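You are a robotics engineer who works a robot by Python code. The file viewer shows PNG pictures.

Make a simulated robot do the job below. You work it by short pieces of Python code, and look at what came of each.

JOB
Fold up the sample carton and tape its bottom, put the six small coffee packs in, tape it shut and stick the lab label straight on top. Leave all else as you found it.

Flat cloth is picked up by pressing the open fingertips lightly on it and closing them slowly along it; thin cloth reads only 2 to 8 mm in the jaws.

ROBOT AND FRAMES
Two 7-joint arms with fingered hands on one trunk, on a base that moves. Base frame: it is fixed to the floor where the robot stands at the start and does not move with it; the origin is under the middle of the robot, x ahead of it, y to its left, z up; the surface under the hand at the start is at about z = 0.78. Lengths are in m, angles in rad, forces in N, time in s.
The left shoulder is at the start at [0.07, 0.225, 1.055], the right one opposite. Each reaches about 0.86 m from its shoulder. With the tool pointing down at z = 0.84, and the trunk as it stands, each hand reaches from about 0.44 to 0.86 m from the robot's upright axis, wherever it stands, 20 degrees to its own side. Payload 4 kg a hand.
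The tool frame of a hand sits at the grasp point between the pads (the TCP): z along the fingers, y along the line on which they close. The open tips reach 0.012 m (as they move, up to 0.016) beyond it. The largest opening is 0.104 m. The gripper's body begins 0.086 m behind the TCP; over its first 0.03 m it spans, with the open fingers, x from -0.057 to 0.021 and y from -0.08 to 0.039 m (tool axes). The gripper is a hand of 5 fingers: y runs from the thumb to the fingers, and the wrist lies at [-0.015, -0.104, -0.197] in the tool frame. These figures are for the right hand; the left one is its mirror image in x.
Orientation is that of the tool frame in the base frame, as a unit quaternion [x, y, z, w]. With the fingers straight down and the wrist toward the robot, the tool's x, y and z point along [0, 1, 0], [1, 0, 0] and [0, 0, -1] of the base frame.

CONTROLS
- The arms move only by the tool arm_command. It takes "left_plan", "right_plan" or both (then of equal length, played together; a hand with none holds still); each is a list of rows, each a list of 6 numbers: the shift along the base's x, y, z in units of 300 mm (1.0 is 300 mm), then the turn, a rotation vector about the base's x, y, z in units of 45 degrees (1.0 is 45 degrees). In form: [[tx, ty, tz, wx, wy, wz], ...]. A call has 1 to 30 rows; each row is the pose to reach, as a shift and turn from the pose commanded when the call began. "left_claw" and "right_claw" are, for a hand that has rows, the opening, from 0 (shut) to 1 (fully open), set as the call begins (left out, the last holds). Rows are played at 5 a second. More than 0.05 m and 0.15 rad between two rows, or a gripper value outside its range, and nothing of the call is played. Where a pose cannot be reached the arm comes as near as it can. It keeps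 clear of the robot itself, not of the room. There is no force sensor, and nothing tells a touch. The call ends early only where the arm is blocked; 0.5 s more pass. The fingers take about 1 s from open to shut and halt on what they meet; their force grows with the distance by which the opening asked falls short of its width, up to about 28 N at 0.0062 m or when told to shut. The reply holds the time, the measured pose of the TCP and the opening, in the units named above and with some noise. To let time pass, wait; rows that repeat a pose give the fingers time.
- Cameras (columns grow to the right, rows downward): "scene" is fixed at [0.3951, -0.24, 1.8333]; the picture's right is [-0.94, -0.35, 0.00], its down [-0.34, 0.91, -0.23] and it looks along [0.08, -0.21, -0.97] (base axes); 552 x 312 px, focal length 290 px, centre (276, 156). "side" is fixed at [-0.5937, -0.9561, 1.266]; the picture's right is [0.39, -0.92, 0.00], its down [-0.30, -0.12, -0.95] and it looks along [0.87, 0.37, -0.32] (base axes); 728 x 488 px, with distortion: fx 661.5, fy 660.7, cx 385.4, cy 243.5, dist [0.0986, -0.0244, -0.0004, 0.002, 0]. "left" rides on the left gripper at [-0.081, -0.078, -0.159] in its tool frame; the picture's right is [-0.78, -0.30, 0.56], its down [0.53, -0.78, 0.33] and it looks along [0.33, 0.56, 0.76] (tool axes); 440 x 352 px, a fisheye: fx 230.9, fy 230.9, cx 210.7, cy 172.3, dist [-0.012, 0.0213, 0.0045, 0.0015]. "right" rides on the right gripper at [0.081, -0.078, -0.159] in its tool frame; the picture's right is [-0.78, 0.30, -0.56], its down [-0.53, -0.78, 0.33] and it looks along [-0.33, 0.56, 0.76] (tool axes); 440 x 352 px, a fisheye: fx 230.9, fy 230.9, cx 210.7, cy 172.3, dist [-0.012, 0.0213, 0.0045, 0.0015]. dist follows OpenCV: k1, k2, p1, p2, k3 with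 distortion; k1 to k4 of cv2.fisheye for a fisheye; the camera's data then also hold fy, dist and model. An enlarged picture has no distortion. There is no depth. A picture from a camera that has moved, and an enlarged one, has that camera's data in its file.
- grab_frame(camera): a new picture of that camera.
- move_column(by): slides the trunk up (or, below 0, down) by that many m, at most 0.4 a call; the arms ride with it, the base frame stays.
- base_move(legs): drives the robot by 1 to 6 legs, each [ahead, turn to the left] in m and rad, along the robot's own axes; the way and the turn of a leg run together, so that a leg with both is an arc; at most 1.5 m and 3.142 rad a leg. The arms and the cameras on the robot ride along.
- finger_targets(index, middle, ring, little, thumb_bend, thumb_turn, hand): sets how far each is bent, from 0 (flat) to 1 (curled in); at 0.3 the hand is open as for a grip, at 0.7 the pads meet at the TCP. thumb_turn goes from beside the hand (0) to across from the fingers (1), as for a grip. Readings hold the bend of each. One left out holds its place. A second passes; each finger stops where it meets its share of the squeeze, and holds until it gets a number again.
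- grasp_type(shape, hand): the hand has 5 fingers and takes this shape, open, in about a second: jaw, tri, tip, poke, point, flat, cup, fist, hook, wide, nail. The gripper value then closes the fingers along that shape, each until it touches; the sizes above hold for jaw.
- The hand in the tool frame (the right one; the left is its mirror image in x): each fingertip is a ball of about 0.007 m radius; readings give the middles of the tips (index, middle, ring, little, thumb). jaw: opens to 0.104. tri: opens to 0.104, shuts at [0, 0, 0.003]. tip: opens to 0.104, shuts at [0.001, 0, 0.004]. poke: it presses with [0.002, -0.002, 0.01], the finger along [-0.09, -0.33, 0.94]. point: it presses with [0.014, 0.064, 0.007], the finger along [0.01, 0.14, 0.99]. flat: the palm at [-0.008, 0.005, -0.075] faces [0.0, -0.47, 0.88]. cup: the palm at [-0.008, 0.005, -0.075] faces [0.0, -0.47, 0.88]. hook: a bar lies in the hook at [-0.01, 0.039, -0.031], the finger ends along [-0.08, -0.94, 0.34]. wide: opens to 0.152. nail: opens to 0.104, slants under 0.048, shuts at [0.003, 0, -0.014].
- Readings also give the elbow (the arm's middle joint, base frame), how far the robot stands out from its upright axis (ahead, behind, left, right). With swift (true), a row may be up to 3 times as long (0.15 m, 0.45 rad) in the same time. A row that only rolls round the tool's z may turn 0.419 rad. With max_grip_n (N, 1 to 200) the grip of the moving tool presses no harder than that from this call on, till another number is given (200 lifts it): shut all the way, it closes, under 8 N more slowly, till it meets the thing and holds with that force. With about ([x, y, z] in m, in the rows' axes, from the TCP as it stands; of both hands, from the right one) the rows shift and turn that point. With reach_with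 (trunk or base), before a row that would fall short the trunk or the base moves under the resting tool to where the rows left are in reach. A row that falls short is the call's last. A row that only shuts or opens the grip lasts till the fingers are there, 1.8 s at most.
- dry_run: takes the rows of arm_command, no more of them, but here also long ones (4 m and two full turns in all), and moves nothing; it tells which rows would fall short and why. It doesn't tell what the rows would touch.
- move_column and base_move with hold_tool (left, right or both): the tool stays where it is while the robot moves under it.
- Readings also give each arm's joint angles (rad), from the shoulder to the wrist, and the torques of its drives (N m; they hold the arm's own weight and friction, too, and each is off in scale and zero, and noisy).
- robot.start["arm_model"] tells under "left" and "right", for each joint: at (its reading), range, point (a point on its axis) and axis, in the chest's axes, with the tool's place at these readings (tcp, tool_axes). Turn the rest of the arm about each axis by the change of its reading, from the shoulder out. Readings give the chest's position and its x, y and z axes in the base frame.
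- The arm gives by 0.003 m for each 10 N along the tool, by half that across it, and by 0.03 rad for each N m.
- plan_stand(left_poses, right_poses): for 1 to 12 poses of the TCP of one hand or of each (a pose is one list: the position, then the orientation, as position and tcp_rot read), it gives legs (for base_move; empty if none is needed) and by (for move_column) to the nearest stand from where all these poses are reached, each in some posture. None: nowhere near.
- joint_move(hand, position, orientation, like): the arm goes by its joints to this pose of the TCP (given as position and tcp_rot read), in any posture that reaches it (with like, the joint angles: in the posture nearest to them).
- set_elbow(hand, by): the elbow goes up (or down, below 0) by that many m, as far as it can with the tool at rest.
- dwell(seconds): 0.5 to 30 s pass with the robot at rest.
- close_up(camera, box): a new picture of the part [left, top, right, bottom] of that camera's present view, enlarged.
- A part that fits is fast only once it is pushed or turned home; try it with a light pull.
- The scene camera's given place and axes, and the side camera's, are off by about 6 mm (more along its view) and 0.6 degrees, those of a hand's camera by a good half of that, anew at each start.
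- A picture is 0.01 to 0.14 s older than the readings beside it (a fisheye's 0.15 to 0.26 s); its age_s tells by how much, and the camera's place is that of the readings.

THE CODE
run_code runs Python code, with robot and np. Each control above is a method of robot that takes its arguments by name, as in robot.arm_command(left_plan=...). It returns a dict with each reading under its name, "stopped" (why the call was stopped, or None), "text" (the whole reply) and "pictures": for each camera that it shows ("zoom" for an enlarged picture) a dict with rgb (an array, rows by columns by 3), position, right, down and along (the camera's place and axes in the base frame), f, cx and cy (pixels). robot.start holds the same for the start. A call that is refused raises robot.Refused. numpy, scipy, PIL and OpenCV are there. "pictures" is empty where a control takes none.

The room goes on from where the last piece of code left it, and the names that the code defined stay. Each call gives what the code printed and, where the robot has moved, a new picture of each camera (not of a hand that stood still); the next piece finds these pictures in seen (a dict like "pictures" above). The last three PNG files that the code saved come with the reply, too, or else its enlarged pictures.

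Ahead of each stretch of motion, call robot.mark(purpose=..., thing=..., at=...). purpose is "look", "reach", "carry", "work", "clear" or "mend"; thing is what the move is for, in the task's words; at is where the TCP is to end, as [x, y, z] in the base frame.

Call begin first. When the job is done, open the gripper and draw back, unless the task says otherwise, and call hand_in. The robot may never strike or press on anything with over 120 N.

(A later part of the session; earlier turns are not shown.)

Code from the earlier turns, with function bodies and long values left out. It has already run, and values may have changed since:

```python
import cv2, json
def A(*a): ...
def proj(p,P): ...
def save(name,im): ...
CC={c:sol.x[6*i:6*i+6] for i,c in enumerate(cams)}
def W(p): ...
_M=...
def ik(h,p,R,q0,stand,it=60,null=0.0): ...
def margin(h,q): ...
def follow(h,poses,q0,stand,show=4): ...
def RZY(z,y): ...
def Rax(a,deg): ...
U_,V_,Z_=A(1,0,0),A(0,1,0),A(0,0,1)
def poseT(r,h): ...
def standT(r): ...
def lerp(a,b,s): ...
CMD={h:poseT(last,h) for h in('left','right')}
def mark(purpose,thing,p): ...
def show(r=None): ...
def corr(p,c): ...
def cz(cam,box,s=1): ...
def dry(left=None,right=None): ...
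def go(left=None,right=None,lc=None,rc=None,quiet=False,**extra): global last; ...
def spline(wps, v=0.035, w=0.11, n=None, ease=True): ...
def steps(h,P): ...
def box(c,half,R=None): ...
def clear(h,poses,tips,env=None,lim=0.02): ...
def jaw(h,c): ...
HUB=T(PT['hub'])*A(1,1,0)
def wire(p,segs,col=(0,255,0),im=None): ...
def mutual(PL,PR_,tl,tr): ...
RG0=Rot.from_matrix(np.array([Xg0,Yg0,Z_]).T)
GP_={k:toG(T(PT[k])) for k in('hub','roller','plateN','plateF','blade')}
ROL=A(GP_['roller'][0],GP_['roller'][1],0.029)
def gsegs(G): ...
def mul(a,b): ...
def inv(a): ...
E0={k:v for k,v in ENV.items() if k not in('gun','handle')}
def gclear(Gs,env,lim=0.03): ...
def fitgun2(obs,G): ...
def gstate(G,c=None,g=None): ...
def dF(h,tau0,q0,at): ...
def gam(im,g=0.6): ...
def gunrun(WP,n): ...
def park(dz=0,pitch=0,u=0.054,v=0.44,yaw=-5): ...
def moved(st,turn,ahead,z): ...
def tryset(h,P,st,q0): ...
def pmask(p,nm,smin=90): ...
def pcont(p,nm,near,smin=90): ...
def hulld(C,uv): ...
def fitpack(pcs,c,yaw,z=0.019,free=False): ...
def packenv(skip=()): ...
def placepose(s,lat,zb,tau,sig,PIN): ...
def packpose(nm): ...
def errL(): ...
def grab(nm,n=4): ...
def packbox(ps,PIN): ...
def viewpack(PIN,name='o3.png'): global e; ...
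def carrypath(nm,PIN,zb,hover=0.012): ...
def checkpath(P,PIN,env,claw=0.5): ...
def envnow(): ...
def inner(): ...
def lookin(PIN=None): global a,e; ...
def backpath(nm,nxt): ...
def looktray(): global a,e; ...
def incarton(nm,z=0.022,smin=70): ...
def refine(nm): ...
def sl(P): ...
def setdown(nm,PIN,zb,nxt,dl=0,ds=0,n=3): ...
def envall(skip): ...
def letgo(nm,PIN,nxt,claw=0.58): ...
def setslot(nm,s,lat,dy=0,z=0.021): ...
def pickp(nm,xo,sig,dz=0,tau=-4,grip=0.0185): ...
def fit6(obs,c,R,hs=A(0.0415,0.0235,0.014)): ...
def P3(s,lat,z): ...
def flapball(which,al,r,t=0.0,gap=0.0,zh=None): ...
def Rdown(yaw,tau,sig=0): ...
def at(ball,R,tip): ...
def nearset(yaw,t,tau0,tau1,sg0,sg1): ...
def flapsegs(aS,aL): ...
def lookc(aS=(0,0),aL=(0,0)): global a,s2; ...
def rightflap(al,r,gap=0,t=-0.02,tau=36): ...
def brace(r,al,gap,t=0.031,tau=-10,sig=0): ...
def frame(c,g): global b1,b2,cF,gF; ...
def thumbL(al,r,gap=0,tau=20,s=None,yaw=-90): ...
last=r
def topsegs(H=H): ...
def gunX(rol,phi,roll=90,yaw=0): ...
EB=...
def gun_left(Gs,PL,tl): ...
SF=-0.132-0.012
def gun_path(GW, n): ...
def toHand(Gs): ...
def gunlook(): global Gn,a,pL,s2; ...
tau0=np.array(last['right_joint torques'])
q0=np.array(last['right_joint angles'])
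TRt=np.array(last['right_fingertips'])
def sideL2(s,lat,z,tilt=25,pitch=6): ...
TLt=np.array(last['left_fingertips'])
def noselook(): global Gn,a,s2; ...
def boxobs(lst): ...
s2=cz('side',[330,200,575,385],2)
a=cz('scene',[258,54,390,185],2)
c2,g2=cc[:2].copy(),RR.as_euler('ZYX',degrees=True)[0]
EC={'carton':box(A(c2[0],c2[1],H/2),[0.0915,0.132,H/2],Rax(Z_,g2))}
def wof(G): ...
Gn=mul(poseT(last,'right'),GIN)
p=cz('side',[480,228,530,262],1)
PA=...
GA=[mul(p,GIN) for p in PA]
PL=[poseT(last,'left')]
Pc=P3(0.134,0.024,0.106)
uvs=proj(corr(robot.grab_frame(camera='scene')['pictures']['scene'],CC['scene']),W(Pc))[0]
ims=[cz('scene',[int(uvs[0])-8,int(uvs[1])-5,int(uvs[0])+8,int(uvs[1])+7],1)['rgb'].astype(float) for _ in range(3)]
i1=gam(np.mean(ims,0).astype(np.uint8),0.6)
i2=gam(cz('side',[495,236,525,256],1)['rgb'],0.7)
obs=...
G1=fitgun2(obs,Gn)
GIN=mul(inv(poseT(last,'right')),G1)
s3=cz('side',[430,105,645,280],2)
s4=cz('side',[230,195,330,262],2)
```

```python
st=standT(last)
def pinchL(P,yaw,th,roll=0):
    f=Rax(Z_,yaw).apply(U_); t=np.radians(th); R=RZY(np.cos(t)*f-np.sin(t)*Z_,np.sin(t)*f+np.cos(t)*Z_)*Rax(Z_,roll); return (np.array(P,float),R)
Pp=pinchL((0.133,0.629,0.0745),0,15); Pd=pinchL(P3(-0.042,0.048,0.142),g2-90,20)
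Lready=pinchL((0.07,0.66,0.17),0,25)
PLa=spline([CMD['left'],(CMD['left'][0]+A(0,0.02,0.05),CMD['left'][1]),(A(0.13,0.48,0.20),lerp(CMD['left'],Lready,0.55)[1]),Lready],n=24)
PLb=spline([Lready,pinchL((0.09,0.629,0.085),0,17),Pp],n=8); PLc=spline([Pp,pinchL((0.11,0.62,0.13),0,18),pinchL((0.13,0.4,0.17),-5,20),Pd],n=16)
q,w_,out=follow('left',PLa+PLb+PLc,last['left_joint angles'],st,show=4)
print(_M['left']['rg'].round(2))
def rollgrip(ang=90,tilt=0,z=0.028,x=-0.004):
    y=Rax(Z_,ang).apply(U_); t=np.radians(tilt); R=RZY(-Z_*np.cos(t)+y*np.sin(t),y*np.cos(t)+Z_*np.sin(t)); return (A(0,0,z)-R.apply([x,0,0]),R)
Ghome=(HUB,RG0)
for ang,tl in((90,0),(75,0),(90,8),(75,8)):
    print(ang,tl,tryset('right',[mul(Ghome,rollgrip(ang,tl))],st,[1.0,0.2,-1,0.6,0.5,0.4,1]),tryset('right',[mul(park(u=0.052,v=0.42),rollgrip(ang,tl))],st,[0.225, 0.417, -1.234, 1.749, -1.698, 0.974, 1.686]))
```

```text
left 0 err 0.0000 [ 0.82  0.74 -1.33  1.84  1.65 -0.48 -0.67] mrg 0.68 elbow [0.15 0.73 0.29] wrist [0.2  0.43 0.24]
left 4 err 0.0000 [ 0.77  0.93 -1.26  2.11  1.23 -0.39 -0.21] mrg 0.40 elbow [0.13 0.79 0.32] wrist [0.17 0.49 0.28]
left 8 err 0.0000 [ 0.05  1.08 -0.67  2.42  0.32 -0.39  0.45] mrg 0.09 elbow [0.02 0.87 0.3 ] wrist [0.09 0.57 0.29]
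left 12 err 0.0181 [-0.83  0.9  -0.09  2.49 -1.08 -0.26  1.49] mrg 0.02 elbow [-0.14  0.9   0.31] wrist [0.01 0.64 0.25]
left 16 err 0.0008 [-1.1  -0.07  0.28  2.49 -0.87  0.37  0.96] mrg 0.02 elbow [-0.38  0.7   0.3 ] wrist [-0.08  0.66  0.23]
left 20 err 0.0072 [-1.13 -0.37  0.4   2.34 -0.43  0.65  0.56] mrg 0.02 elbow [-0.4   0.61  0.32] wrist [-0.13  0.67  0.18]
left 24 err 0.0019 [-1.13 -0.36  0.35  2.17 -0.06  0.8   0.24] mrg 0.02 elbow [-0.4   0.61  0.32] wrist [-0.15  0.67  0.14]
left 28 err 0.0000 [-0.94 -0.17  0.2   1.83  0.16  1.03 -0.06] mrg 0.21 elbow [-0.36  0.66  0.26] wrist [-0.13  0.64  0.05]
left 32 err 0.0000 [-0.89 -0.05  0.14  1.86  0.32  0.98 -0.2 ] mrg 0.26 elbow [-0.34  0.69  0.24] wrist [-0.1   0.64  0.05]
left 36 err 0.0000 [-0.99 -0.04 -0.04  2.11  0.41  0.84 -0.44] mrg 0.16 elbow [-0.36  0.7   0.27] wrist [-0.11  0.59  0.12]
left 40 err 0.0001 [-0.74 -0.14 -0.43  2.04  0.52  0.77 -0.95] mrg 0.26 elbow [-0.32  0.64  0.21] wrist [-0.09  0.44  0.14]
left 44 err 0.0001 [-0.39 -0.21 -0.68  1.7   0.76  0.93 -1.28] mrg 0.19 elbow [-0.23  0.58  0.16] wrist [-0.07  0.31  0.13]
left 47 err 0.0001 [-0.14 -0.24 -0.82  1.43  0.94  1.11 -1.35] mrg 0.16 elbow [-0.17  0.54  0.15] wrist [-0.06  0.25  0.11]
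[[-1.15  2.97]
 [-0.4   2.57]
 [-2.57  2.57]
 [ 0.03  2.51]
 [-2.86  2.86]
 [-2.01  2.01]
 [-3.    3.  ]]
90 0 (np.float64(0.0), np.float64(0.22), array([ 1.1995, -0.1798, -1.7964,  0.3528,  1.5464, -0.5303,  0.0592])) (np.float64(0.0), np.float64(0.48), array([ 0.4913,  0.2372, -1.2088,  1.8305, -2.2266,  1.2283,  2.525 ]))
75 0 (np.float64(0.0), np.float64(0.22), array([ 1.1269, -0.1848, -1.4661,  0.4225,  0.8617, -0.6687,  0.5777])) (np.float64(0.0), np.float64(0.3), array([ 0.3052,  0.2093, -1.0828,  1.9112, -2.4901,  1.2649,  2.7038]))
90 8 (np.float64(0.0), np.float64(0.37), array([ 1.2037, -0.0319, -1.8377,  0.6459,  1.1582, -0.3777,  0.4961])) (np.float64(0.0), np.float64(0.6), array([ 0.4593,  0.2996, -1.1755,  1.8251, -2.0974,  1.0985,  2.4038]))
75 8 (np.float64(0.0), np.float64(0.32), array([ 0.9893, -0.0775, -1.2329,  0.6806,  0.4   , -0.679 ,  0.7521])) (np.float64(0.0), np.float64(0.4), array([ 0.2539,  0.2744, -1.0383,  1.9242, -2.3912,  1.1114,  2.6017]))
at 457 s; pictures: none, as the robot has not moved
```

```python
def pressR(P,yaw=35,tilt=10):
    y=Rax(Z_,yaw).apply(U_); t=np.radians(tilt); R=RZY(-Z_*np.cos(t)+y*np.sin(t),y*np.cos(t)+Z_*np.sin(t)); return (np.array(P,float),R)
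Rp=pressR(P3(0.045,0.048,0.118),50)
for turn in(-10,0,10,20):
    for back in(0.12,0.16,0.2):
        for z in(0.467,0.40):
            s_=moved(st,turn,-back,z); Pl=[Pp]+PLc[1::2]
            e,m,q=tryset('left',Pl,s_,[-0.5,0.2,0,1.6,0.2,0.9,-0.2]); e2,m2,q2=tryset('right',[Rp],s_,[0.9,0.3,-1,1,0.5,-0.3,0.5])
            print(turn,back,z,np.round(s_[:2],2),'L',e,m,q.round(1),'R',e2,m2,q2[3].round(2))
```

```text
-10 0.12 0.467 [-0.36  0.49] L 0.0 0.09 [ 0.1 -0.3 -0.5  1.3  0.9  1.  -1.3] R 0.0 0.35 0.42
-10 0.12 0.4 [-0.36  0.49] L 0.0 0.11 [ 0.1 -0.3 -0.6  1.5  1.1  1.  -1.5] R 0.0 0.46 0.65
-10 0.16 0.467 [-0.4  0.5] L 0.0 0.08 [ 0.2 -0.3 -0.5  1.1  1.   1.  -1.3] R 0.024 0.12 0.16
-10 0.16 0.4 [-0.4  0.5] L 0.0 0.11 [ 0.2 -0.2 -0.6  1.4  1.2  1.  -1.5] R 0.013 0.13 0.17
-10 0.2 0.467 [-0.43  0.52] L 0.0 0.1 [ 0.4 -0.3 -0.5  1.   1.   1.1 -1.2] R 0.054 0.12 0.15
-10 0.2 0.4 [-0.43  0.52] L 0.0 0.08 [ 0.4 -0.3 -0.5  1.2  1.2  1.  -1.5] R 0.043 0.12 0.15
0 0.12 0.467 [-0.37  0.48] L 0.0 0.06 [ 0.2 -0.3 -0.6  1.1  1.   1.  -1.2] R 0.0 0.73 0.88
0 0.12 0.4 [-0.37  0.48] L 0.0 0.1 [ 0.2 -0.3 -0.7  1.4  1.2  1.  -1.5] R 0.0 0.79 1.0
0 0.16 0.467 [-0.4   0.49] L 0.0 0.08 [ 0.3 -0.3 -0.7  1.   1.1  1.1 -1.2] R 0.0 0.38 0.41
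0 0.16 0.4 [-0.4   0.49] L 0.0 0.08 [ 0.3 -0.3 -0.7  1.2  1.2  1.  -1.5] R 0.0 0.61 0.64
0 0.2 0.467 [-0.44  0.51] L 0.0 0.06 [ 0.5 -0.3 -0.7  0.8  1.2  1.1 -1.1] R 0.025 0.13 0.17
0 0.2 0.4 [-0.44  0.51] L 0.0 0.06 [ 0.4 -0.3 -0.6  1.1  1.2  1.  -1.4] R 0.014 0.14 0.17
10 0.12 0.467 [-0.37  0.47] L 0.0 0.09 [ 0.3 -0.3 -1.   1.   1.3  1.2 -1.3] R 0.0 0.93 1.15
10 0.12 0.4 [-0.37  0.47] L 0.0 0.07 [ 0.3 -0.3 -0.9  1.2  1.3  1.  -1.5] R 0.0 0.97 1.25
10 0.16 0.467 [-0.41  0.48] L 0.0 0.04 [ 0.5 -0.4 -1.   0.8  1.4  1.2 -1.2] R 0.0 0.83 0.87
10 0.16 0.4 [-0.41  0.48] L 0.0 0.06 [ 0.4 -0.3 -1.   1.1  1.4  1.1 -1.4] R 0.0 0.92 0.99
10 0.2 0.467 [-0.45  0.49] L 0.003 0.02 [ 0.8 -0.4 -1.5  0.6  2.   1.3 -1. ] R 0.0 0.34 0.38
10 0.2 0.4 [-0.45  0.49] L 0.0 0.05 [ 0.6 -0.4 -1.   0.9  1.5  1.1 -1.3] R 0.0 0.59 0.63
20 0.12 0.467 [-0.37  0.46] L 0.0 0.02 [ 0.6 -0.4 -1.5  0.8  1.7  1.3 -1.2] R 0.0 0.95 1.35
20 0.12 0.4 [-0.37  0.46] L 0.0 0.04 [ 0.4 -0.4 -1.2  1.1  1.5  1.1 -1.4] R 0.0 1.01 1.45
20 0.16 0.467 [-0.41  0.46] L 0.026 0.02 [ 0.7 -0.4 -1.7  0.7  2.   1.4 -1.1] R 0.0 0.9 1.13
20 0.16 0.4 [-0.41  0.46] L 0.0 0.04 [ 0.8 -0.4 -1.5  0.9  2.   1.3 -1.3] R 0.0 0.94 1.23
20 0.2 0.467 [-0.45  0.47] L 0.047 0.02 [ 0.7 -0.4 -1.4  0.6  1.7  1.2 -1.1] R 0.0 0.81 0.84
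20 0.2 0.4 [-0.45  0.47] L 0.02 0.02 [ 0.9 -0.4 -1.7  0.8  2.2  1.3 -1.2] R 0.0 0.91 0.97
at 457 s; pictures: none, as the robot has not moved
```

```python
def pinchL(P,yaw,th,psi=0):
    f=Rax(Z_,yaw).apply(U_); t=np.radians(th); n=np.sin(t)*f+np.cos(t)*Z_; R=Rax(n,psi)*RZY(np.cos(t)*f-np.sin(t)*Z_,n); return (np.array(P,float),R)
def bestq(h,ps,s_,N=14):
    rg=_M[h]['rg']; rs=np.random.RandomState(0); best=(-1,None,None)
    for k in range(N):
        q0_=A(-0.1,0.3,-0.4,1.7,0.3,0.9,-0.3)+rs.randn(7)*A(0.5,0.4,0.5,0.3,0.6,0.2,0.6)
        q,e,pts=ik(h,*ps,np.clip(q0_,rg[:,0]+0.05,rg[:,1]-0.05),s_,it=60,null=0.1)
        m=margin(h,q).min()
        if e<1e-3 and m>best[0]: best=(round(float(m),2),q.round(1),pts[3].round(2))
    return best
for psi in(0,-25):
    Pp=pinchL((0.133,0.629,0.0745),0,15,psi); Pd=pinchL(P3(-0.042,0.048,0.142),g2-90,20,psi)
    for turn,back,z in((0,0,0.467),(0,0.1,0.467),(0,0.15,0.467),(0,0.15,0.40),(-10,0.12,0.43)):
        s_=moved(st,turn,-back,z); print(psi,turn,back,z,bestq('left',Pp,s_),bestq('left',Pd,s_))
```

```text
0 0 0 0.467 (0.45, array([-0.6,  0.7, -0.6,  1.7,  1.1,  1.6, -0.8]), array([-0.17,  0.85,  0.24])) (0.22, array([-0.1, -0.2, -0.9,  1.4,  1.1,  1.2, -1.4]), array([-0.14,  0.55,  0.15]))
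0 0 0.1 0.467 (0.68, array([-0.5,  0.5, -0.4,  1.7,  1.1,  1.3, -0.8]), array([-0.25,  0.84,  0.2 ])) (0.18, array([ 0.2, -0.2, -0.9,  1.2,  1.2,  1.2, -1.3]), array([-0.16,  0.54,  0.16]))
0 0 0.15 0.467 (0.79, array([-0.4,  0.5, -0.4,  1.6,  1.1,  1.2, -0.8]), array([-0.27,  0.84,  0.18])) (0.2, array([ 0.4, -0.2, -1. ,  1. ,  1.4,  1.2, -1.3]), array([-0.14,  0.54,  0.18]))
0 0 0.15 0.4 (0.63, array([-0.5,  0.3, -0.2,  1.9,  1. ,  0.9, -0.9]), array([-0.33,  0.82,  0.12])) (0.24, array([ 0.4, -0.2, -1. ,  1.3,  1.5,  1.2, -1.5]), array([-0.14,  0.55,  0.11]))
0 -10 0.12 0.43 (0.53, array([-0.6,  0.6, -0.4,  1.9,  1.2,  1.4, -0.9]), array([-0.21,  0.87,  0.2 ])) (0.32, array([ 0.3, -0.1, -0.8,  1.4,  1.4,  1.2, -1.5]), array([-0.12,  0.55,  0.12]))
-25 0 0 0.467 (0.47, array([-0.6,  0.9, -0.7,  1.6,  1. ,  1.5, -0.4]), array([-0.12,  0.89,  0.28])) (0.43, array([-0.1,  0. , -0.9,  1.6,  1. ,  0.8, -1. ]), array([-0.13,  0.62,  0.14]))
-25 0 0.1 0.467 (0.7, array([-0.5,  0.8, -0.5,  1.6,  1. ,  1.3, -0.3]), array([-0.2 ,  0.89,  0.24])) (0.38, array([ 0.1, -0. , -0.8,  1.4,  1.1,  0.8, -1. ]), array([-0.15,  0.61,  0.14]))
-25 0 0.15 0.467 (0.82, array([-0.3,  0.7, -0.5,  1.5,  1. ,  1.1, -0.3]), array([-0.23,  0.89,  0.22])) (0.35, array([ 0.3, -0.1, -0.8,  1.2,  1.1,  0.8, -0.9]), array([-0.16,  0.6 ,  0.15]))
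-25 0 0.15 0.4 (0.7, array([-0.4,  0.9, -0.4,  1.8,  1.1,  1.1, -0.4]), array([-0.22,  0.93,  0.19])) (0.3, array([ 0.2, -0.1, -0.7,  1.5,  1.2,  0.6, -1.1]), array([-0.18,  0.6 ,  0.08]))
-25 -10 0.12 0.43 (0.53, array([-0.6,  0.9, -0.5,  1.8,  1.2,  1.4, -0.4]), array([-0.13,  0.92,  0.25])) (0.42, array([ 0.1,  0. , -0.6,  1.6,  1.2,  0.7, -1.1]), array([-0.15,  0.61,  0.1 ]))
at 457 s; pictures: none, as the robot has not moved
```

```python
PSI=-25
Lready=pinchL((0.10,0.665,0.15),0,30,PSI); L0=CMD['left']
PLa=spline([L0,(L0[0]+A(0,0.025,0.05),L0[1]),(A(0.17,0.47,0.165),lerp(L0,Lready,0.45)[1]),(A(0.14,0.61,0.165),lerp(L0,Lready,0.85)[1]),Lready],n=24); print(steps('left',PLa))
Gpk=park(u=0.053,v=0.42,yaw=-5); Gup=(Gpk[0]+A(0,0,0.02),Gpk[1]); Gc=mul(CMD['right'],GIN)
Gs=[Gc]*7+gun_path([Gc,gunX((0.165,0.25,0.17),25,48),gunX((0.16,0.345,0.12),6,12,3),Gup],23); PR=toHand(Gs); PR[:7]=[CMD['right']]*7; print(steps('right',PR))
TRt=np.array(last['right_fingertips']); EA={**E0,**EC,**EB}
gclear(Gs,EA); gun_left(Gs,PLa,TLt); mutual(PLa,PR,TLt,TRt); clear('right',PR+toHand([Gpk]),TRt,EA,0.03); clear('left',PLa[2:],jaw('left',0.4),EA,0.03)
q,w_,out=follow('left',PLa,last['left_joint angles'],st,show=4); q,w_,out=follow('right',PR,last['right_joint angles'],st,show=6)
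dry(left=PLa,right=PR)
```

```text
(np.float64(0.0263), 0.089)
(np.float64(0.0303), 0.098)
gun clearance {'table': (0.022, 29)}
gun to left hand (0.058, 0, 'f1')
hand to hand (0.179, 2)
right clearance {}
left clearance {}
left 0 err 0.0000 [ 0.81  0.73 -1.33  1.83  1.66 -0.48 -0.68] mrg 0.68 elbow [0.15 0.73 0.29] wrist [0.2  0.43 0.24]
left 4 err 0.0000 [ 0.75  0.92 -1.24  2.04  1.52 -0.41 -0.5 ] mrg 0.47 elbow [0.13 0.79 0.31] wrist [0.18 0.49 0.27]
left 8 err 0.0001 [ 0.39  1.24 -1.05  2.23  1.24 -0.03 -0.28] mrg 0.28 elbow [0.06 0.88 0.36] wrist [0.14 0.59 0.26]
left 12 err 0.0000 [-0.16  1.51 -0.84  2.28  1.39  0.59 -0.46] mrg 0.24 elbow [0.02 0.92 0.43] wrist [0.08 0.68 0.23]
left 16 err 0.0000 [-0.29  1.56 -1.06  2.26  1.41  1.17 -0.52] mrg 0.26 elbow [0.02 0.92 0.44] wrist [0.01 0.73 0.2 ]
left 20 err 0.0000 [-0.35  1.5  -1.23  2.19  1.39  1.57 -0.52] mrg 0.32 elbow [0.01 0.92 0.42] wrist [-0.06  0.75  0.17]
left 23 err 0.0000 [-0.42  1.4  -1.28  2.11  1.36  1.79 -0.5 ] mrg 0.22 elbow [-0.01  0.92  0.39] wrist [-0.1   0.76  0.15]
right 0 err 0.0000 [-0.13  0.62 -0.25  2.27 -0.07  0.43  1.94] mrg 0.24 elbow [-0.36  0.03  0.19] wrist [-0.06  0.08  0.27]
right 6 err 0.0000 [-0.11  0.67 -0.3   2.27  0.09  0.43  1.79] mrg 0.24 elbow [-0.36  0.01  0.2 ] wrist [-0.06  0.08  0.27]
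right 12 err 0.0000 [ 0.01  0.8  -0.61  2.24 -0.07  0.65  1.62] mrg 0.27 elbow [-0.34 -0.02  0.23] wrist [-0.06  0.11  0.25]
right 18 err 0.0000 [ 0.29  0.83 -1.03  2.18 -0.51  0.77  1.59] mrg 0.33 elbow [-0.29 -0.05  0.24] wrist [-0.05  0.15  0.23]
right 24 err 0.0000 [ 0.62  0.69 -1.53  2.12 -1.17  0.55  1.86] mrg 0.39 elbow [-0.2  -0.04  0.25] wrist [-0.04  0.22  0.2 ]
right 29 err 0.0000 [ 0.58  0.58 -1.68  1.92 -1.64  0.52  2.01] mrg 0.60 elbow [-0.19 -0.01  0.22] wrist [-0.06  0.25  0.13]
every row is in reach
left fingertips at the last pose, as now bent (base frame): [[0.515, -0.155, 0.963], [0.526, -0.143, 0.959], [0.537, -0.129, 0.958], [0.539, -0.111, 0.962], [0.483, -0.136, 0.895]]
right fingertips at the last pose, as now bent (base frame): [[0.216, -0.324, 0.8], [0.239, -0.321, 0.81], [0.252, -0.328, 0.808], [0.262, -0.335, 0.809], [0.248, -0.292, 0.779]]
at 457 s; pictures: scene, side
```

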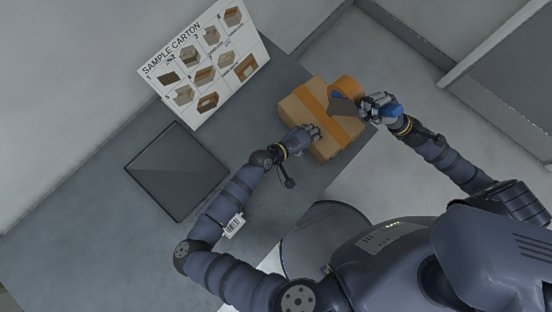

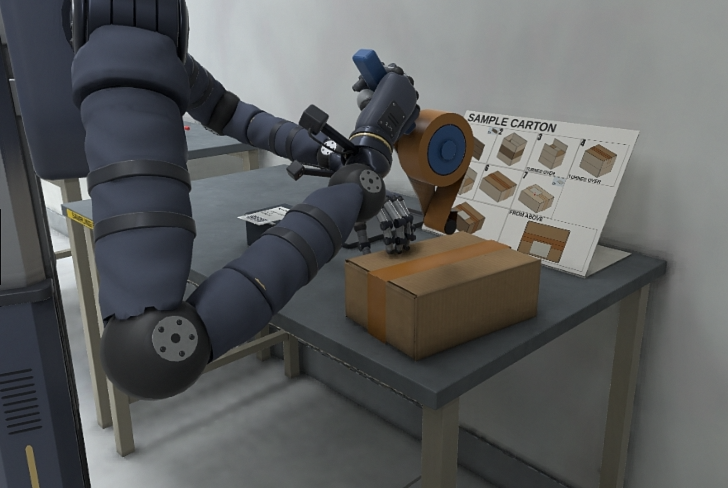

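```python
mark('carry','tape gun',toHand([Gpk])[0][0])
go(left=PLa,right=PR,lc=0.35)
Gn=mul(poseT(last,'right'),GIN)
a=cz('scene',[255,155,355,255],2); s2=cz('side',[150,215,380,350],2)
save('a.png',wire(a,gsegs(Gn),im=gam(a['rgb'],0.8))); save('b.png',wire(s2,gsegs(Gn),im=gam(s2['rgb'],0.8)))
```

```text
t 463.4 stopped None stand [-0.252  0.431 -0.382  0.465]
left p [0.0993 0.6651 0.1503] dp [-0.7  0.1  0.3] dR [ 0.1  0.1 -0.2] w 0.0376 jaw [0.56, 0.57, 0.56, 0.56, 0.55, 1.0] 
   q [-0.684, 1.382, -1.002, 2.101, 1.335, 1.742, -0.482] tau [-0.78, 10.58, 0.67, 3.45, -0.77, 1.01, -0.05] elbow [-0.02  0.93  0.4 ]
right p [-0.0832  0.4239 -0.0102] dp [ 1.3 -0.7 -2.5] dR [-0.3  0.4 -0.1] w 0.0339 fingers [0.91, 0.92, 0.9, 0.88, 0.77, 1.0] 
   q [0.333, 0.569, -1.384, 1.909, -1.749, 0.738, 1.972] tau [4.79, -0.17, 5.04, 9.1, 0.63, -0.57, -0.44] elbow [-0.24  0.01  0.19]
at 463 s; pictures: scene, right, left, side, a.png, b.png
```

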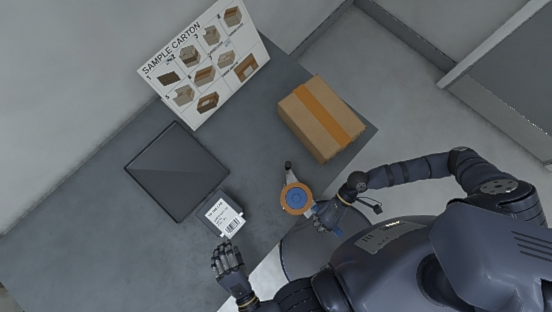

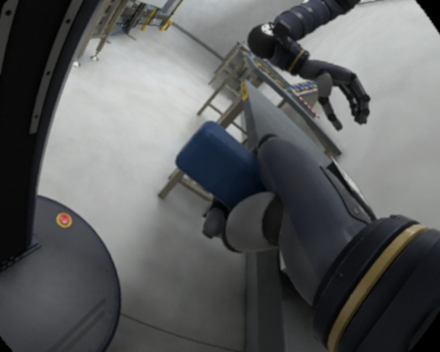

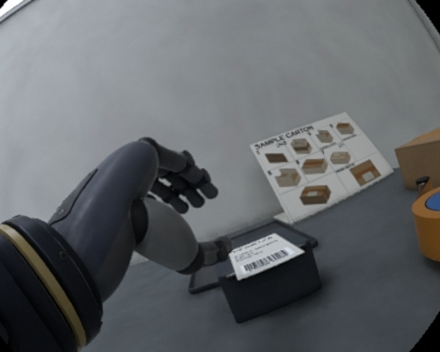

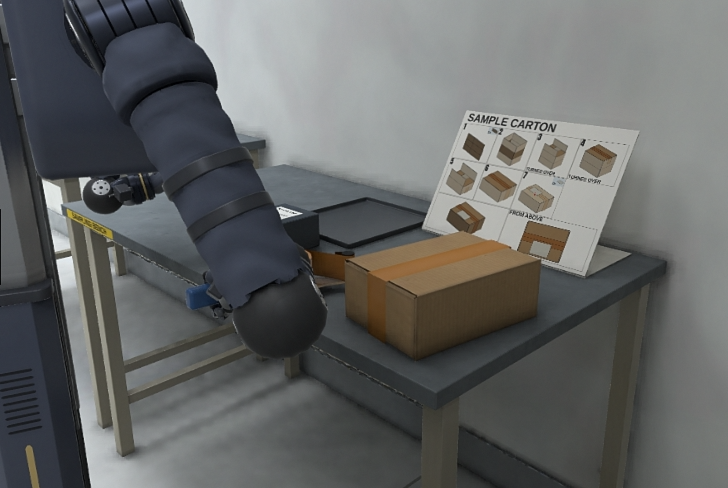

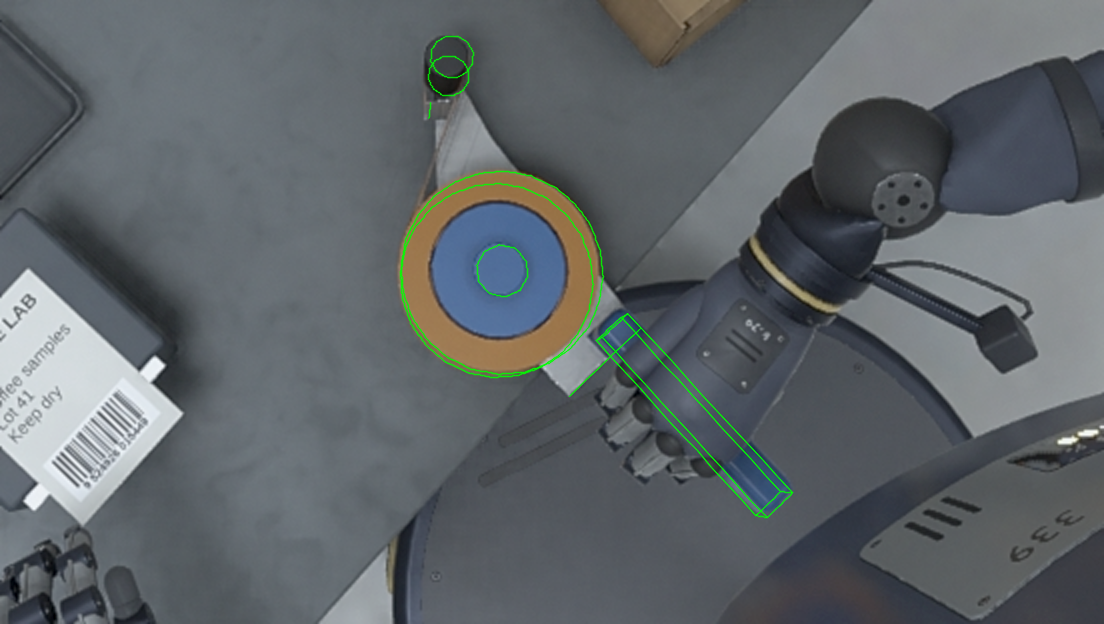

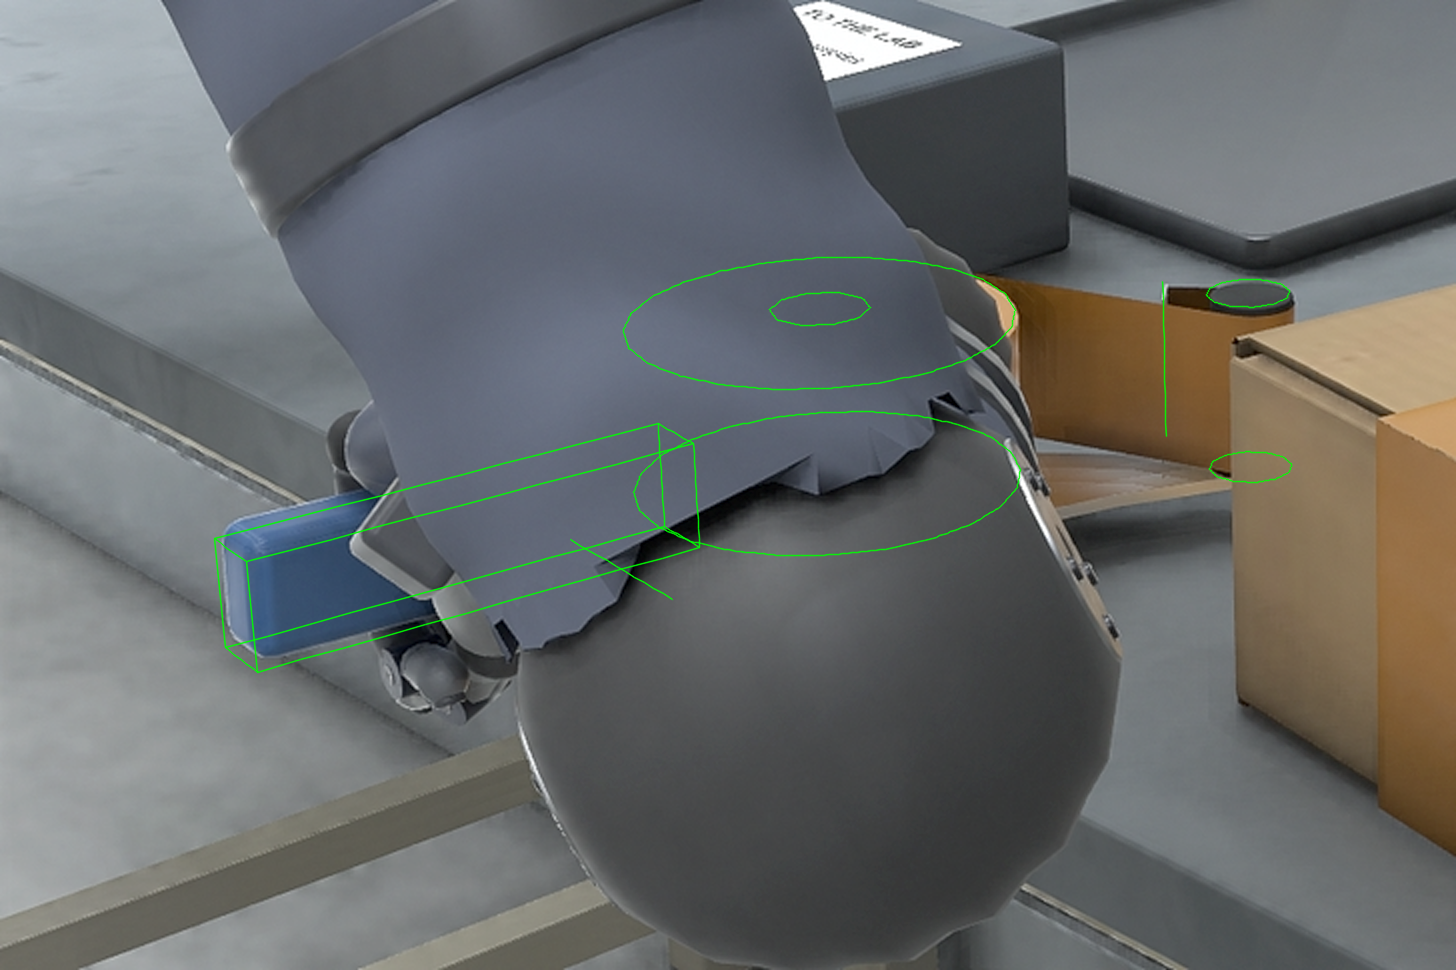

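```python
obs=[(a,(501,270),GP_['hub']),(a,(446,56),GP_['roller']),(a,(571,396),GP_['plateF']),(s2,(1251,299),GP_['roller']),(s2,(243,593),A(-0.188,-0.027,0.028)),(a,(776,501),A(-0.188,-0.027,0.036))]
G1=fitgun2(obs,Gn); print(G1[0],G1[1].as_euler('ZYX',degrees=True).round(1))
GIN=mul(inv(poseT(last,'right')),G1)
Gpk=park(dz=0.0,u=0.054,v=0.42,yaw=-5); Hp=toHand([Gpk])[0]
PR=spline([CMD['right'],Hp],n=5); print(steps('right',PR)); clear('right',PR,TRt,EA,0.04); clear('right',PR[-1:],jaw('right',1.4),EA,0.04)
mutual([CMD['left']],PR[-1:],np.array(last['left_fingertips']),jaw('right',1.4))
go(right=PR)
Gn=mul(poseT(last,'right'),GIN); print(Gn[0],Gn[1].as_euler('ZYX',degrees=True).round(1))
a=cz('scene',[255,155,355,255],2); s2=cz('side',[150,215,380,350],2)
save('a.png',wire(a,gsegs(Gpk),im=gam(a['rgb'],0.8))); save('b.png',wire(s2,gsegs(Gpk),im=gam(s2['rgb'],0.8)))
```

```text
shift mm [ 1.3 -0.8  1.8] rot deg [-0.1  1.3  0.6] res mm [-1.  -0.3  0.5  0.5 -0.8 -0.5 -0.   0.  -0.3  0.2  1.1  0.1]
[0.0549 0.4195 0.0154] [-4.6  1.6 -0.6]
(np.float64(0.0054), 0.006)
right clearance {('column', 'cam'): (0.0392, 4)}
right clearance {('column', 'cam'): (0.0392, 0)}
hand to hand (0.204, 0)
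t 464.8 stopped None stand [-0.252  0.431 -0.382  0.465]
left p [0.0992 0.6652 0.1504] dp [-0.8  0.2  0.4] dR [ 0.1  0.1 -0.2] w 0.0376 jaw [0.56, 0.57, 0.56, 0.56, 0.55, 1.0] 
   q [-0.684, 1.382, -1.002, 2.101, 1.335, 1.742, -0.482] tau [-0.69, 11.03, 0.99, 3.07, -0.78, 0.99, -0.04] elbow [-0.02  0.93  0.4 ]
right p [-0.0832  0.4271 -0.0309] dp [ 0.1  1.4 -1.2] dR [-0.1 -0.3 -0. ] w 0.0341 fingers [0.91, 0.92, 0.9, 0.88, 0.77, 1.0] 
   q [0.302, 0.56, -1.388, 1.854, -1.731, 0.693, 1.874] tau [4.16, 0.75, 4.33, 8.06, 0.56, -0.46, -0.26] elbow [-0.25  0.01  0.19]
[ 0.0539  0.4214 -0.0005] [-5.  -0.3 -0.1]
at 465 s; pictures: scene, right, side, a.png, b.png
```

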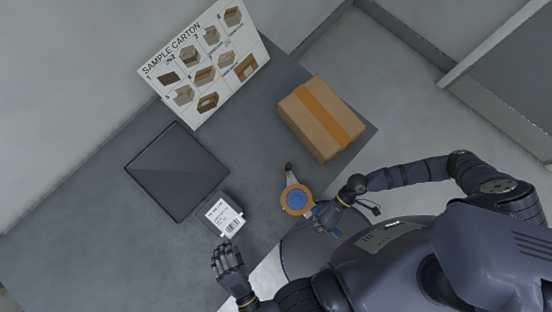

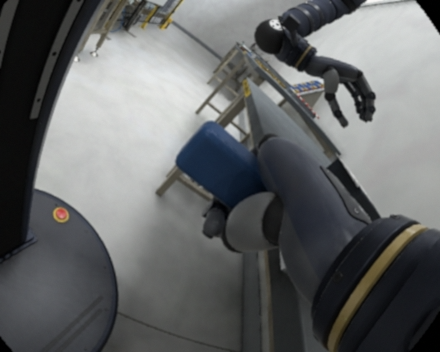

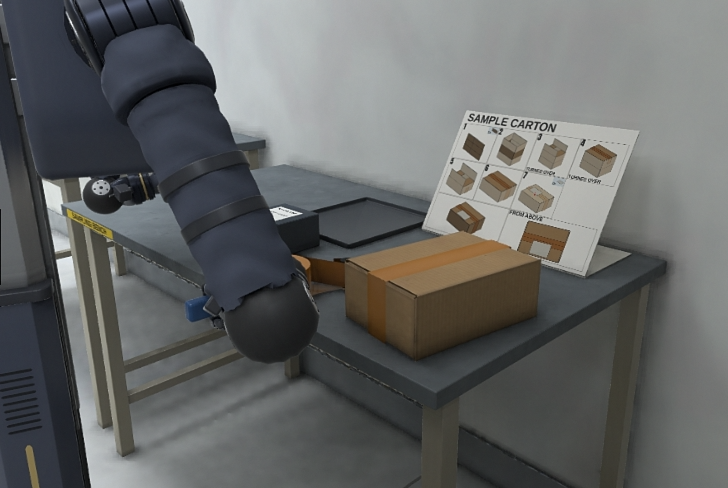

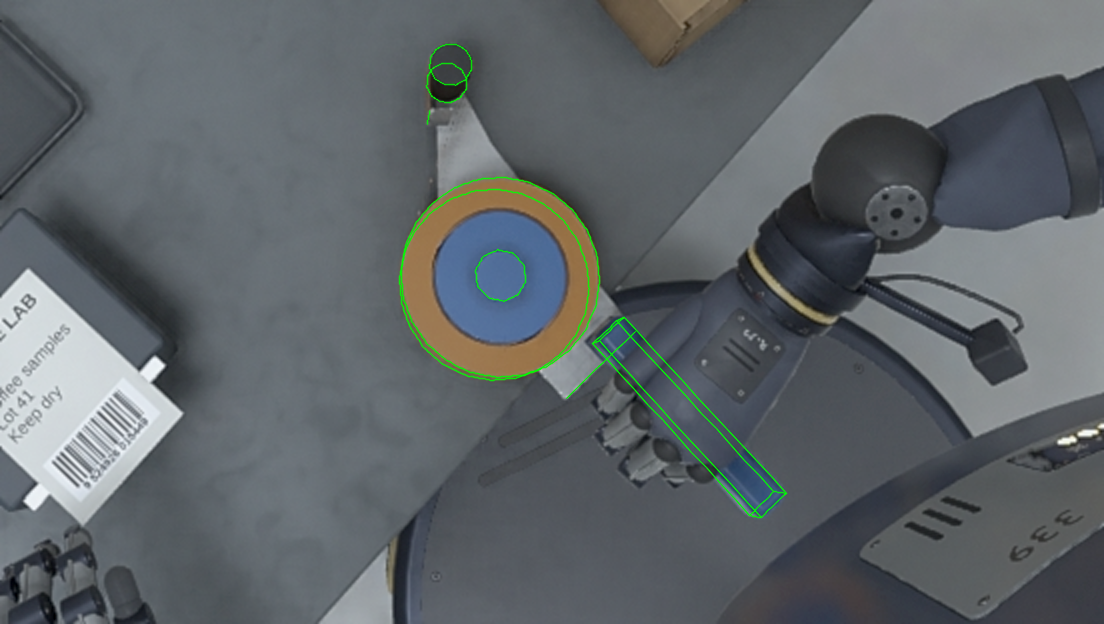

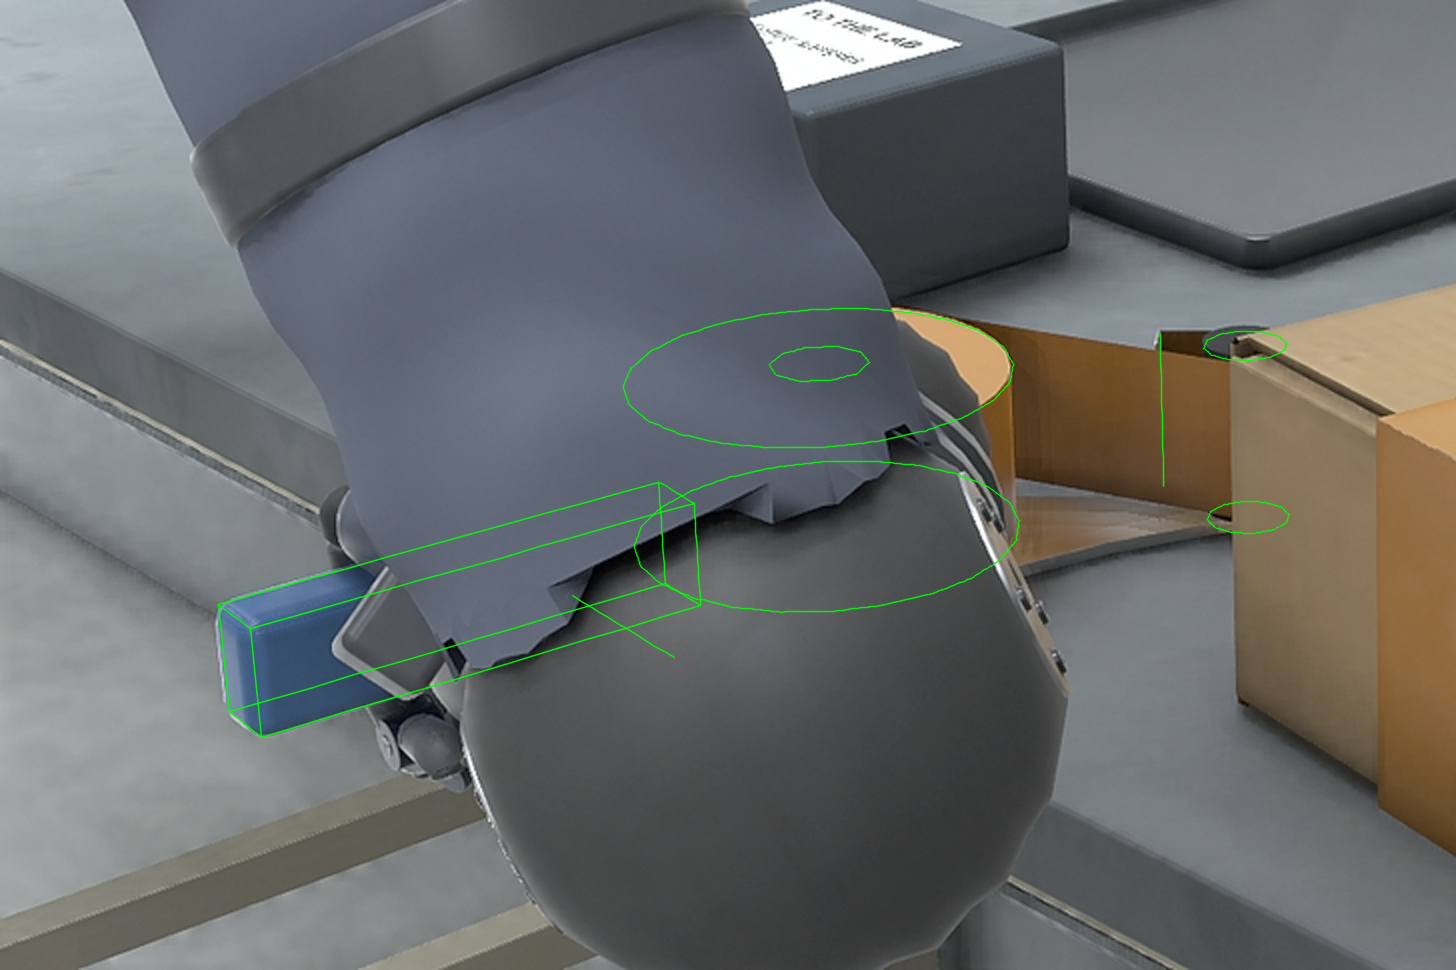

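```python
mark('clear','tape gun',CMD['right'][0]-CMD['right'][1].apply([0,0,0.09]))
r=robot.grasp_type(shape='wide',hand='right'); last=r; show(); print(r['right_fingertips'])
a=cz('scene',[255,155,355,255],2); s2=cz('side',[150,215,380,350],2)
save('a.png',wire(a,gsegs(Gpk),im=gam(a['rgb'],0.8))); save('b.png',wire(s2,gsegs(Gpk),im=gam(s2['rgb'],0.8)))
```

```text
t 465.7 stopped None stand [-0.252  0.43  -0.382  0.465]
left p [0.0989 0.6653 0.1503] dp [-1.1  0.3  0.3] dR [ 0.1  0.1 -0.2] w 0.0376 jaw [0.56, 0.57, 0.56, 0.56, 0.55, 1.0] 
   q [-0.682, 1.382, -1.002, 2.101, 1.335, 1.742, -0.482] tau [-1.25, 11.33, 1.05, 4.04, -0.69, 1.03, -0.03] elbow [-0.02  0.93  0.4 ]
right p [-0.0827  0.4252 -0.0292] dp [ 0.5 -0.4  0.5] dR [-0.  -0.6 -0.2] w 0.1454 wide [0.17, 0.21, 0.17, 0.11, 0.0, 1.0] 
   q [0.305, 0.559, -1.388, 1.854, -1.731, 0.695, 1.874] tau [3.74, 2.74, 4.17, 5.09, 0.41, -0.29, 0.0] elbow [-0.25  0.02  0.19]
[[0.0038, 0.0789, -0.0111], [-0.0105, 0.075, -0.0086], [-0.0303, 0.0781, -0.0133], [-0.0465, 0.0709, -0.0306], [-0.0019, -0.0793, -0.0102]]
at 466 s; pictures: scene, right, side, a.png, b.png
```

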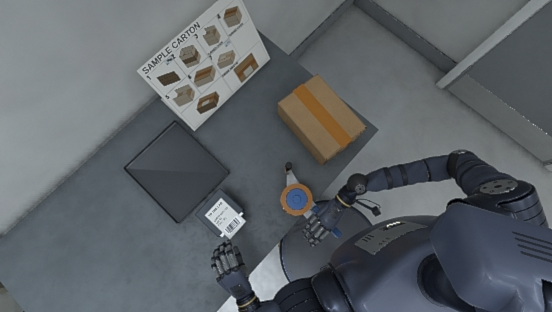

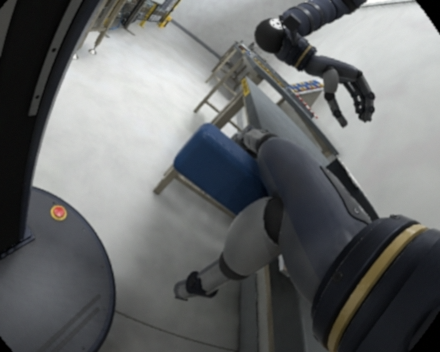

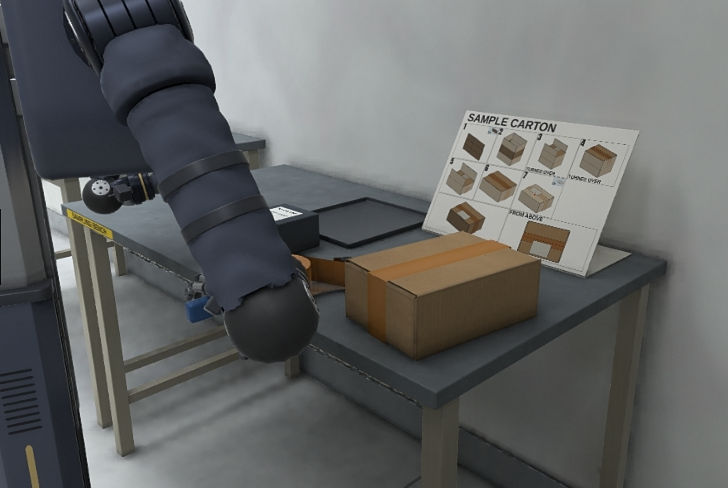

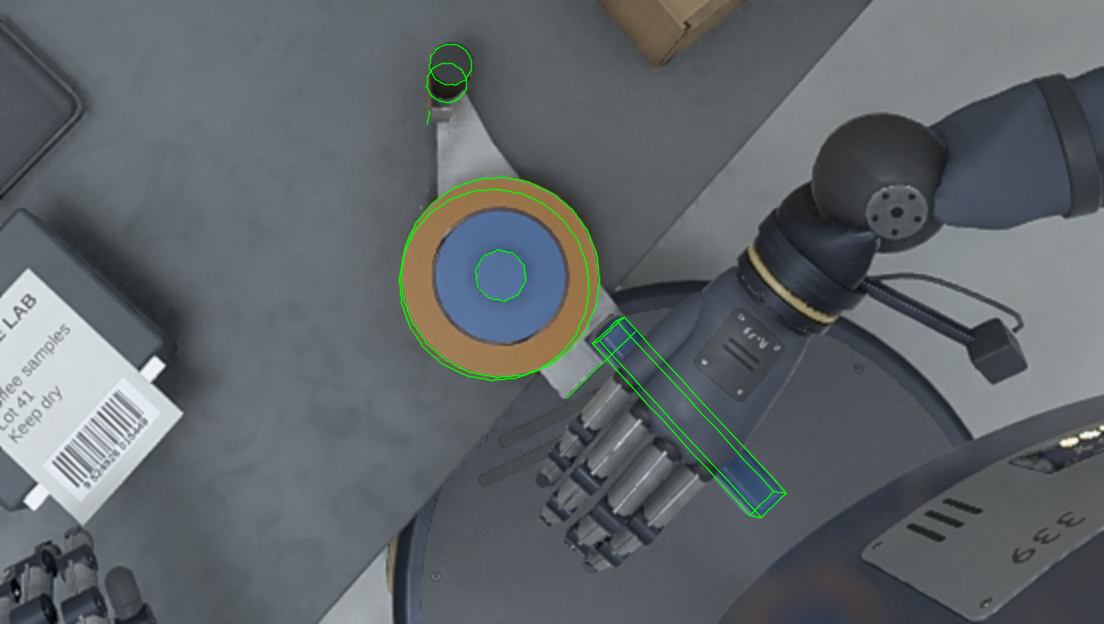

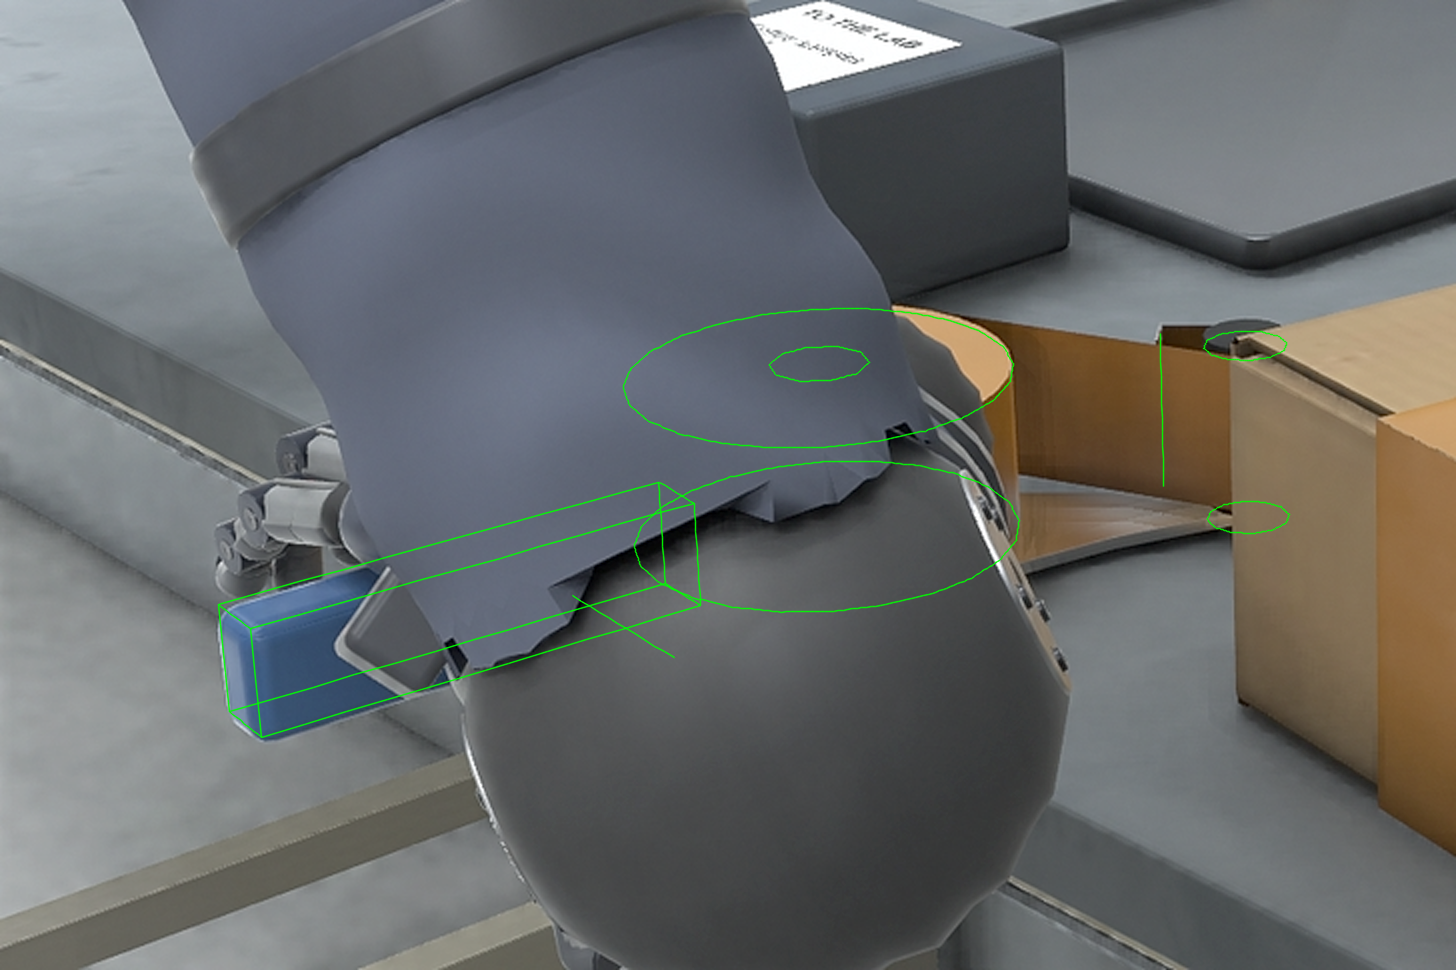

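```python
RGp=rollgrip(88,6,0.036); Hr=mul(Gpk,RGp); R0=CMD['right']; TW=np.array(last['right_fingertips'])
PR=spline([R0,(R0[0]+A(0,-0.012,0.06),R0[1]),(A(-0.045,0.415,0.085),lerp(R0,Hr,0.5)[1]),(Hr[0]+A(-0.015,0,0.055),Hr[1]),(Hr[0]+A(0,0,0.025),Hr[1]),Hr],n=16); print(steps('right',PR))
def gunboxes(G): return {'roll':box(G[0]+G[1].apply([0,0,0.028]),[0.05,0.05,0.028],G[1]),'handle':box(G[0]+G[1].apply([-0.125,-0.027,0.028]),[0.063,0.0095,0.015],G[1])}
clear('right',PR[2:],TW,{**EA,**gunboxes(Gpk)},0.03); q,w_,out=follow('right',PR,last['right_joint angles'],st,show=5)
mark('reach','tape gun',Hr[0])
go(right=PR)
a=cz('scene',[255,155,355,255],2); save('a.png',wire(a,gsegs(Gpk),im=gam(a['rgb'],0.8)))
pR=robot.grab_frame(camera='right')['pictures']['right']; save('b.png',cv2.resize(gam(pR['rgb'],0.8),None,fx=2,fy=2))
pL=robot.close_up(camera='left',box=[340,110,440,290])['pictures']['zoom']; save('c.png',cv2.resize(gam(pL['rgb'],0.8),None,fx=2,fy=2))
```

```text
(np.float64(0.0233), 0.053)
right clearance {('roll', 'f0'): (0.0165, 13), ('roll', 'f1'): (0.0152, 13), ('roll', 'f2'): (0.0161, 13), ('roll', 'thumb'): (0.0182, 13), ('roll', 'f3'): (0.0168, 13)}
right 0 err 0.0000 [ 0.31  0.58 -1.37  1.89 -1.73  0.72  1.91] mrg 0.62 elbow [-0.25  0.01  0.19] wrist [-0.06  0.25  0.12]
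right 5 err 0.0000 [ 0.35  0.6  -1.27  2.16 -1.97  0.9   2.32] mrg 0.35 elbow [-0.24  0.    0.2 ] wrist [-0.06  0.25  0.21]
right 10 err 0.0000 [ 0.43  0.3  -1.1   2.05 -2.17  1.27  2.57] mrg 0.43 elbow [-0.17  0.07  0.18] wrist [0.02 0.29 0.27]
right 15 err 0.0000 [ 0.38  0.25 -1.08  1.86 -2.2   1.21  2.43] mrg 0.57 elbow [-0.18  0.09  0.17] wrist [0.05 0.3  0.22]
t 469.6 stopped None stand [-0.252  0.431 -0.382  0.466]
left p [0.099  0.6653 0.1504] dp [-1.   0.3  0.4] dR [ 0.1  0.1 -0.2] w 0.0376 jaw [0.56, 0.57, 0.56, 0.56, 0.55, 1.0] 
   q [-0.682, 1.381, -1.002, 2.1, 1.335, 1.74, -0.482] tau [-0.91, 11.02, 0.94, 3.98, -0.74, 0.97, -0.05] elbow [-0.02  0.93  0.4 ]
right p [0.0502 0.4218 0.0342] dp [ 0.2  1.3 -1.8] dR [-0.2 -0.2 -0.1] w 0.1511 wide [0.14, 0.16, 0.13, 0.0, 0.0, 1.0] 
   q [0.564, 0.321, -1.297, 1.855, -2.128, 1.033, 2.56] tau [6.77, -3.56, 5.96, 6.24, 0.35, -0.47, 0.1] elbow [-0.14  0.05  0.2 ]
at 470 s; pictures: scene, right, side, a.png, b.png, c.png
```

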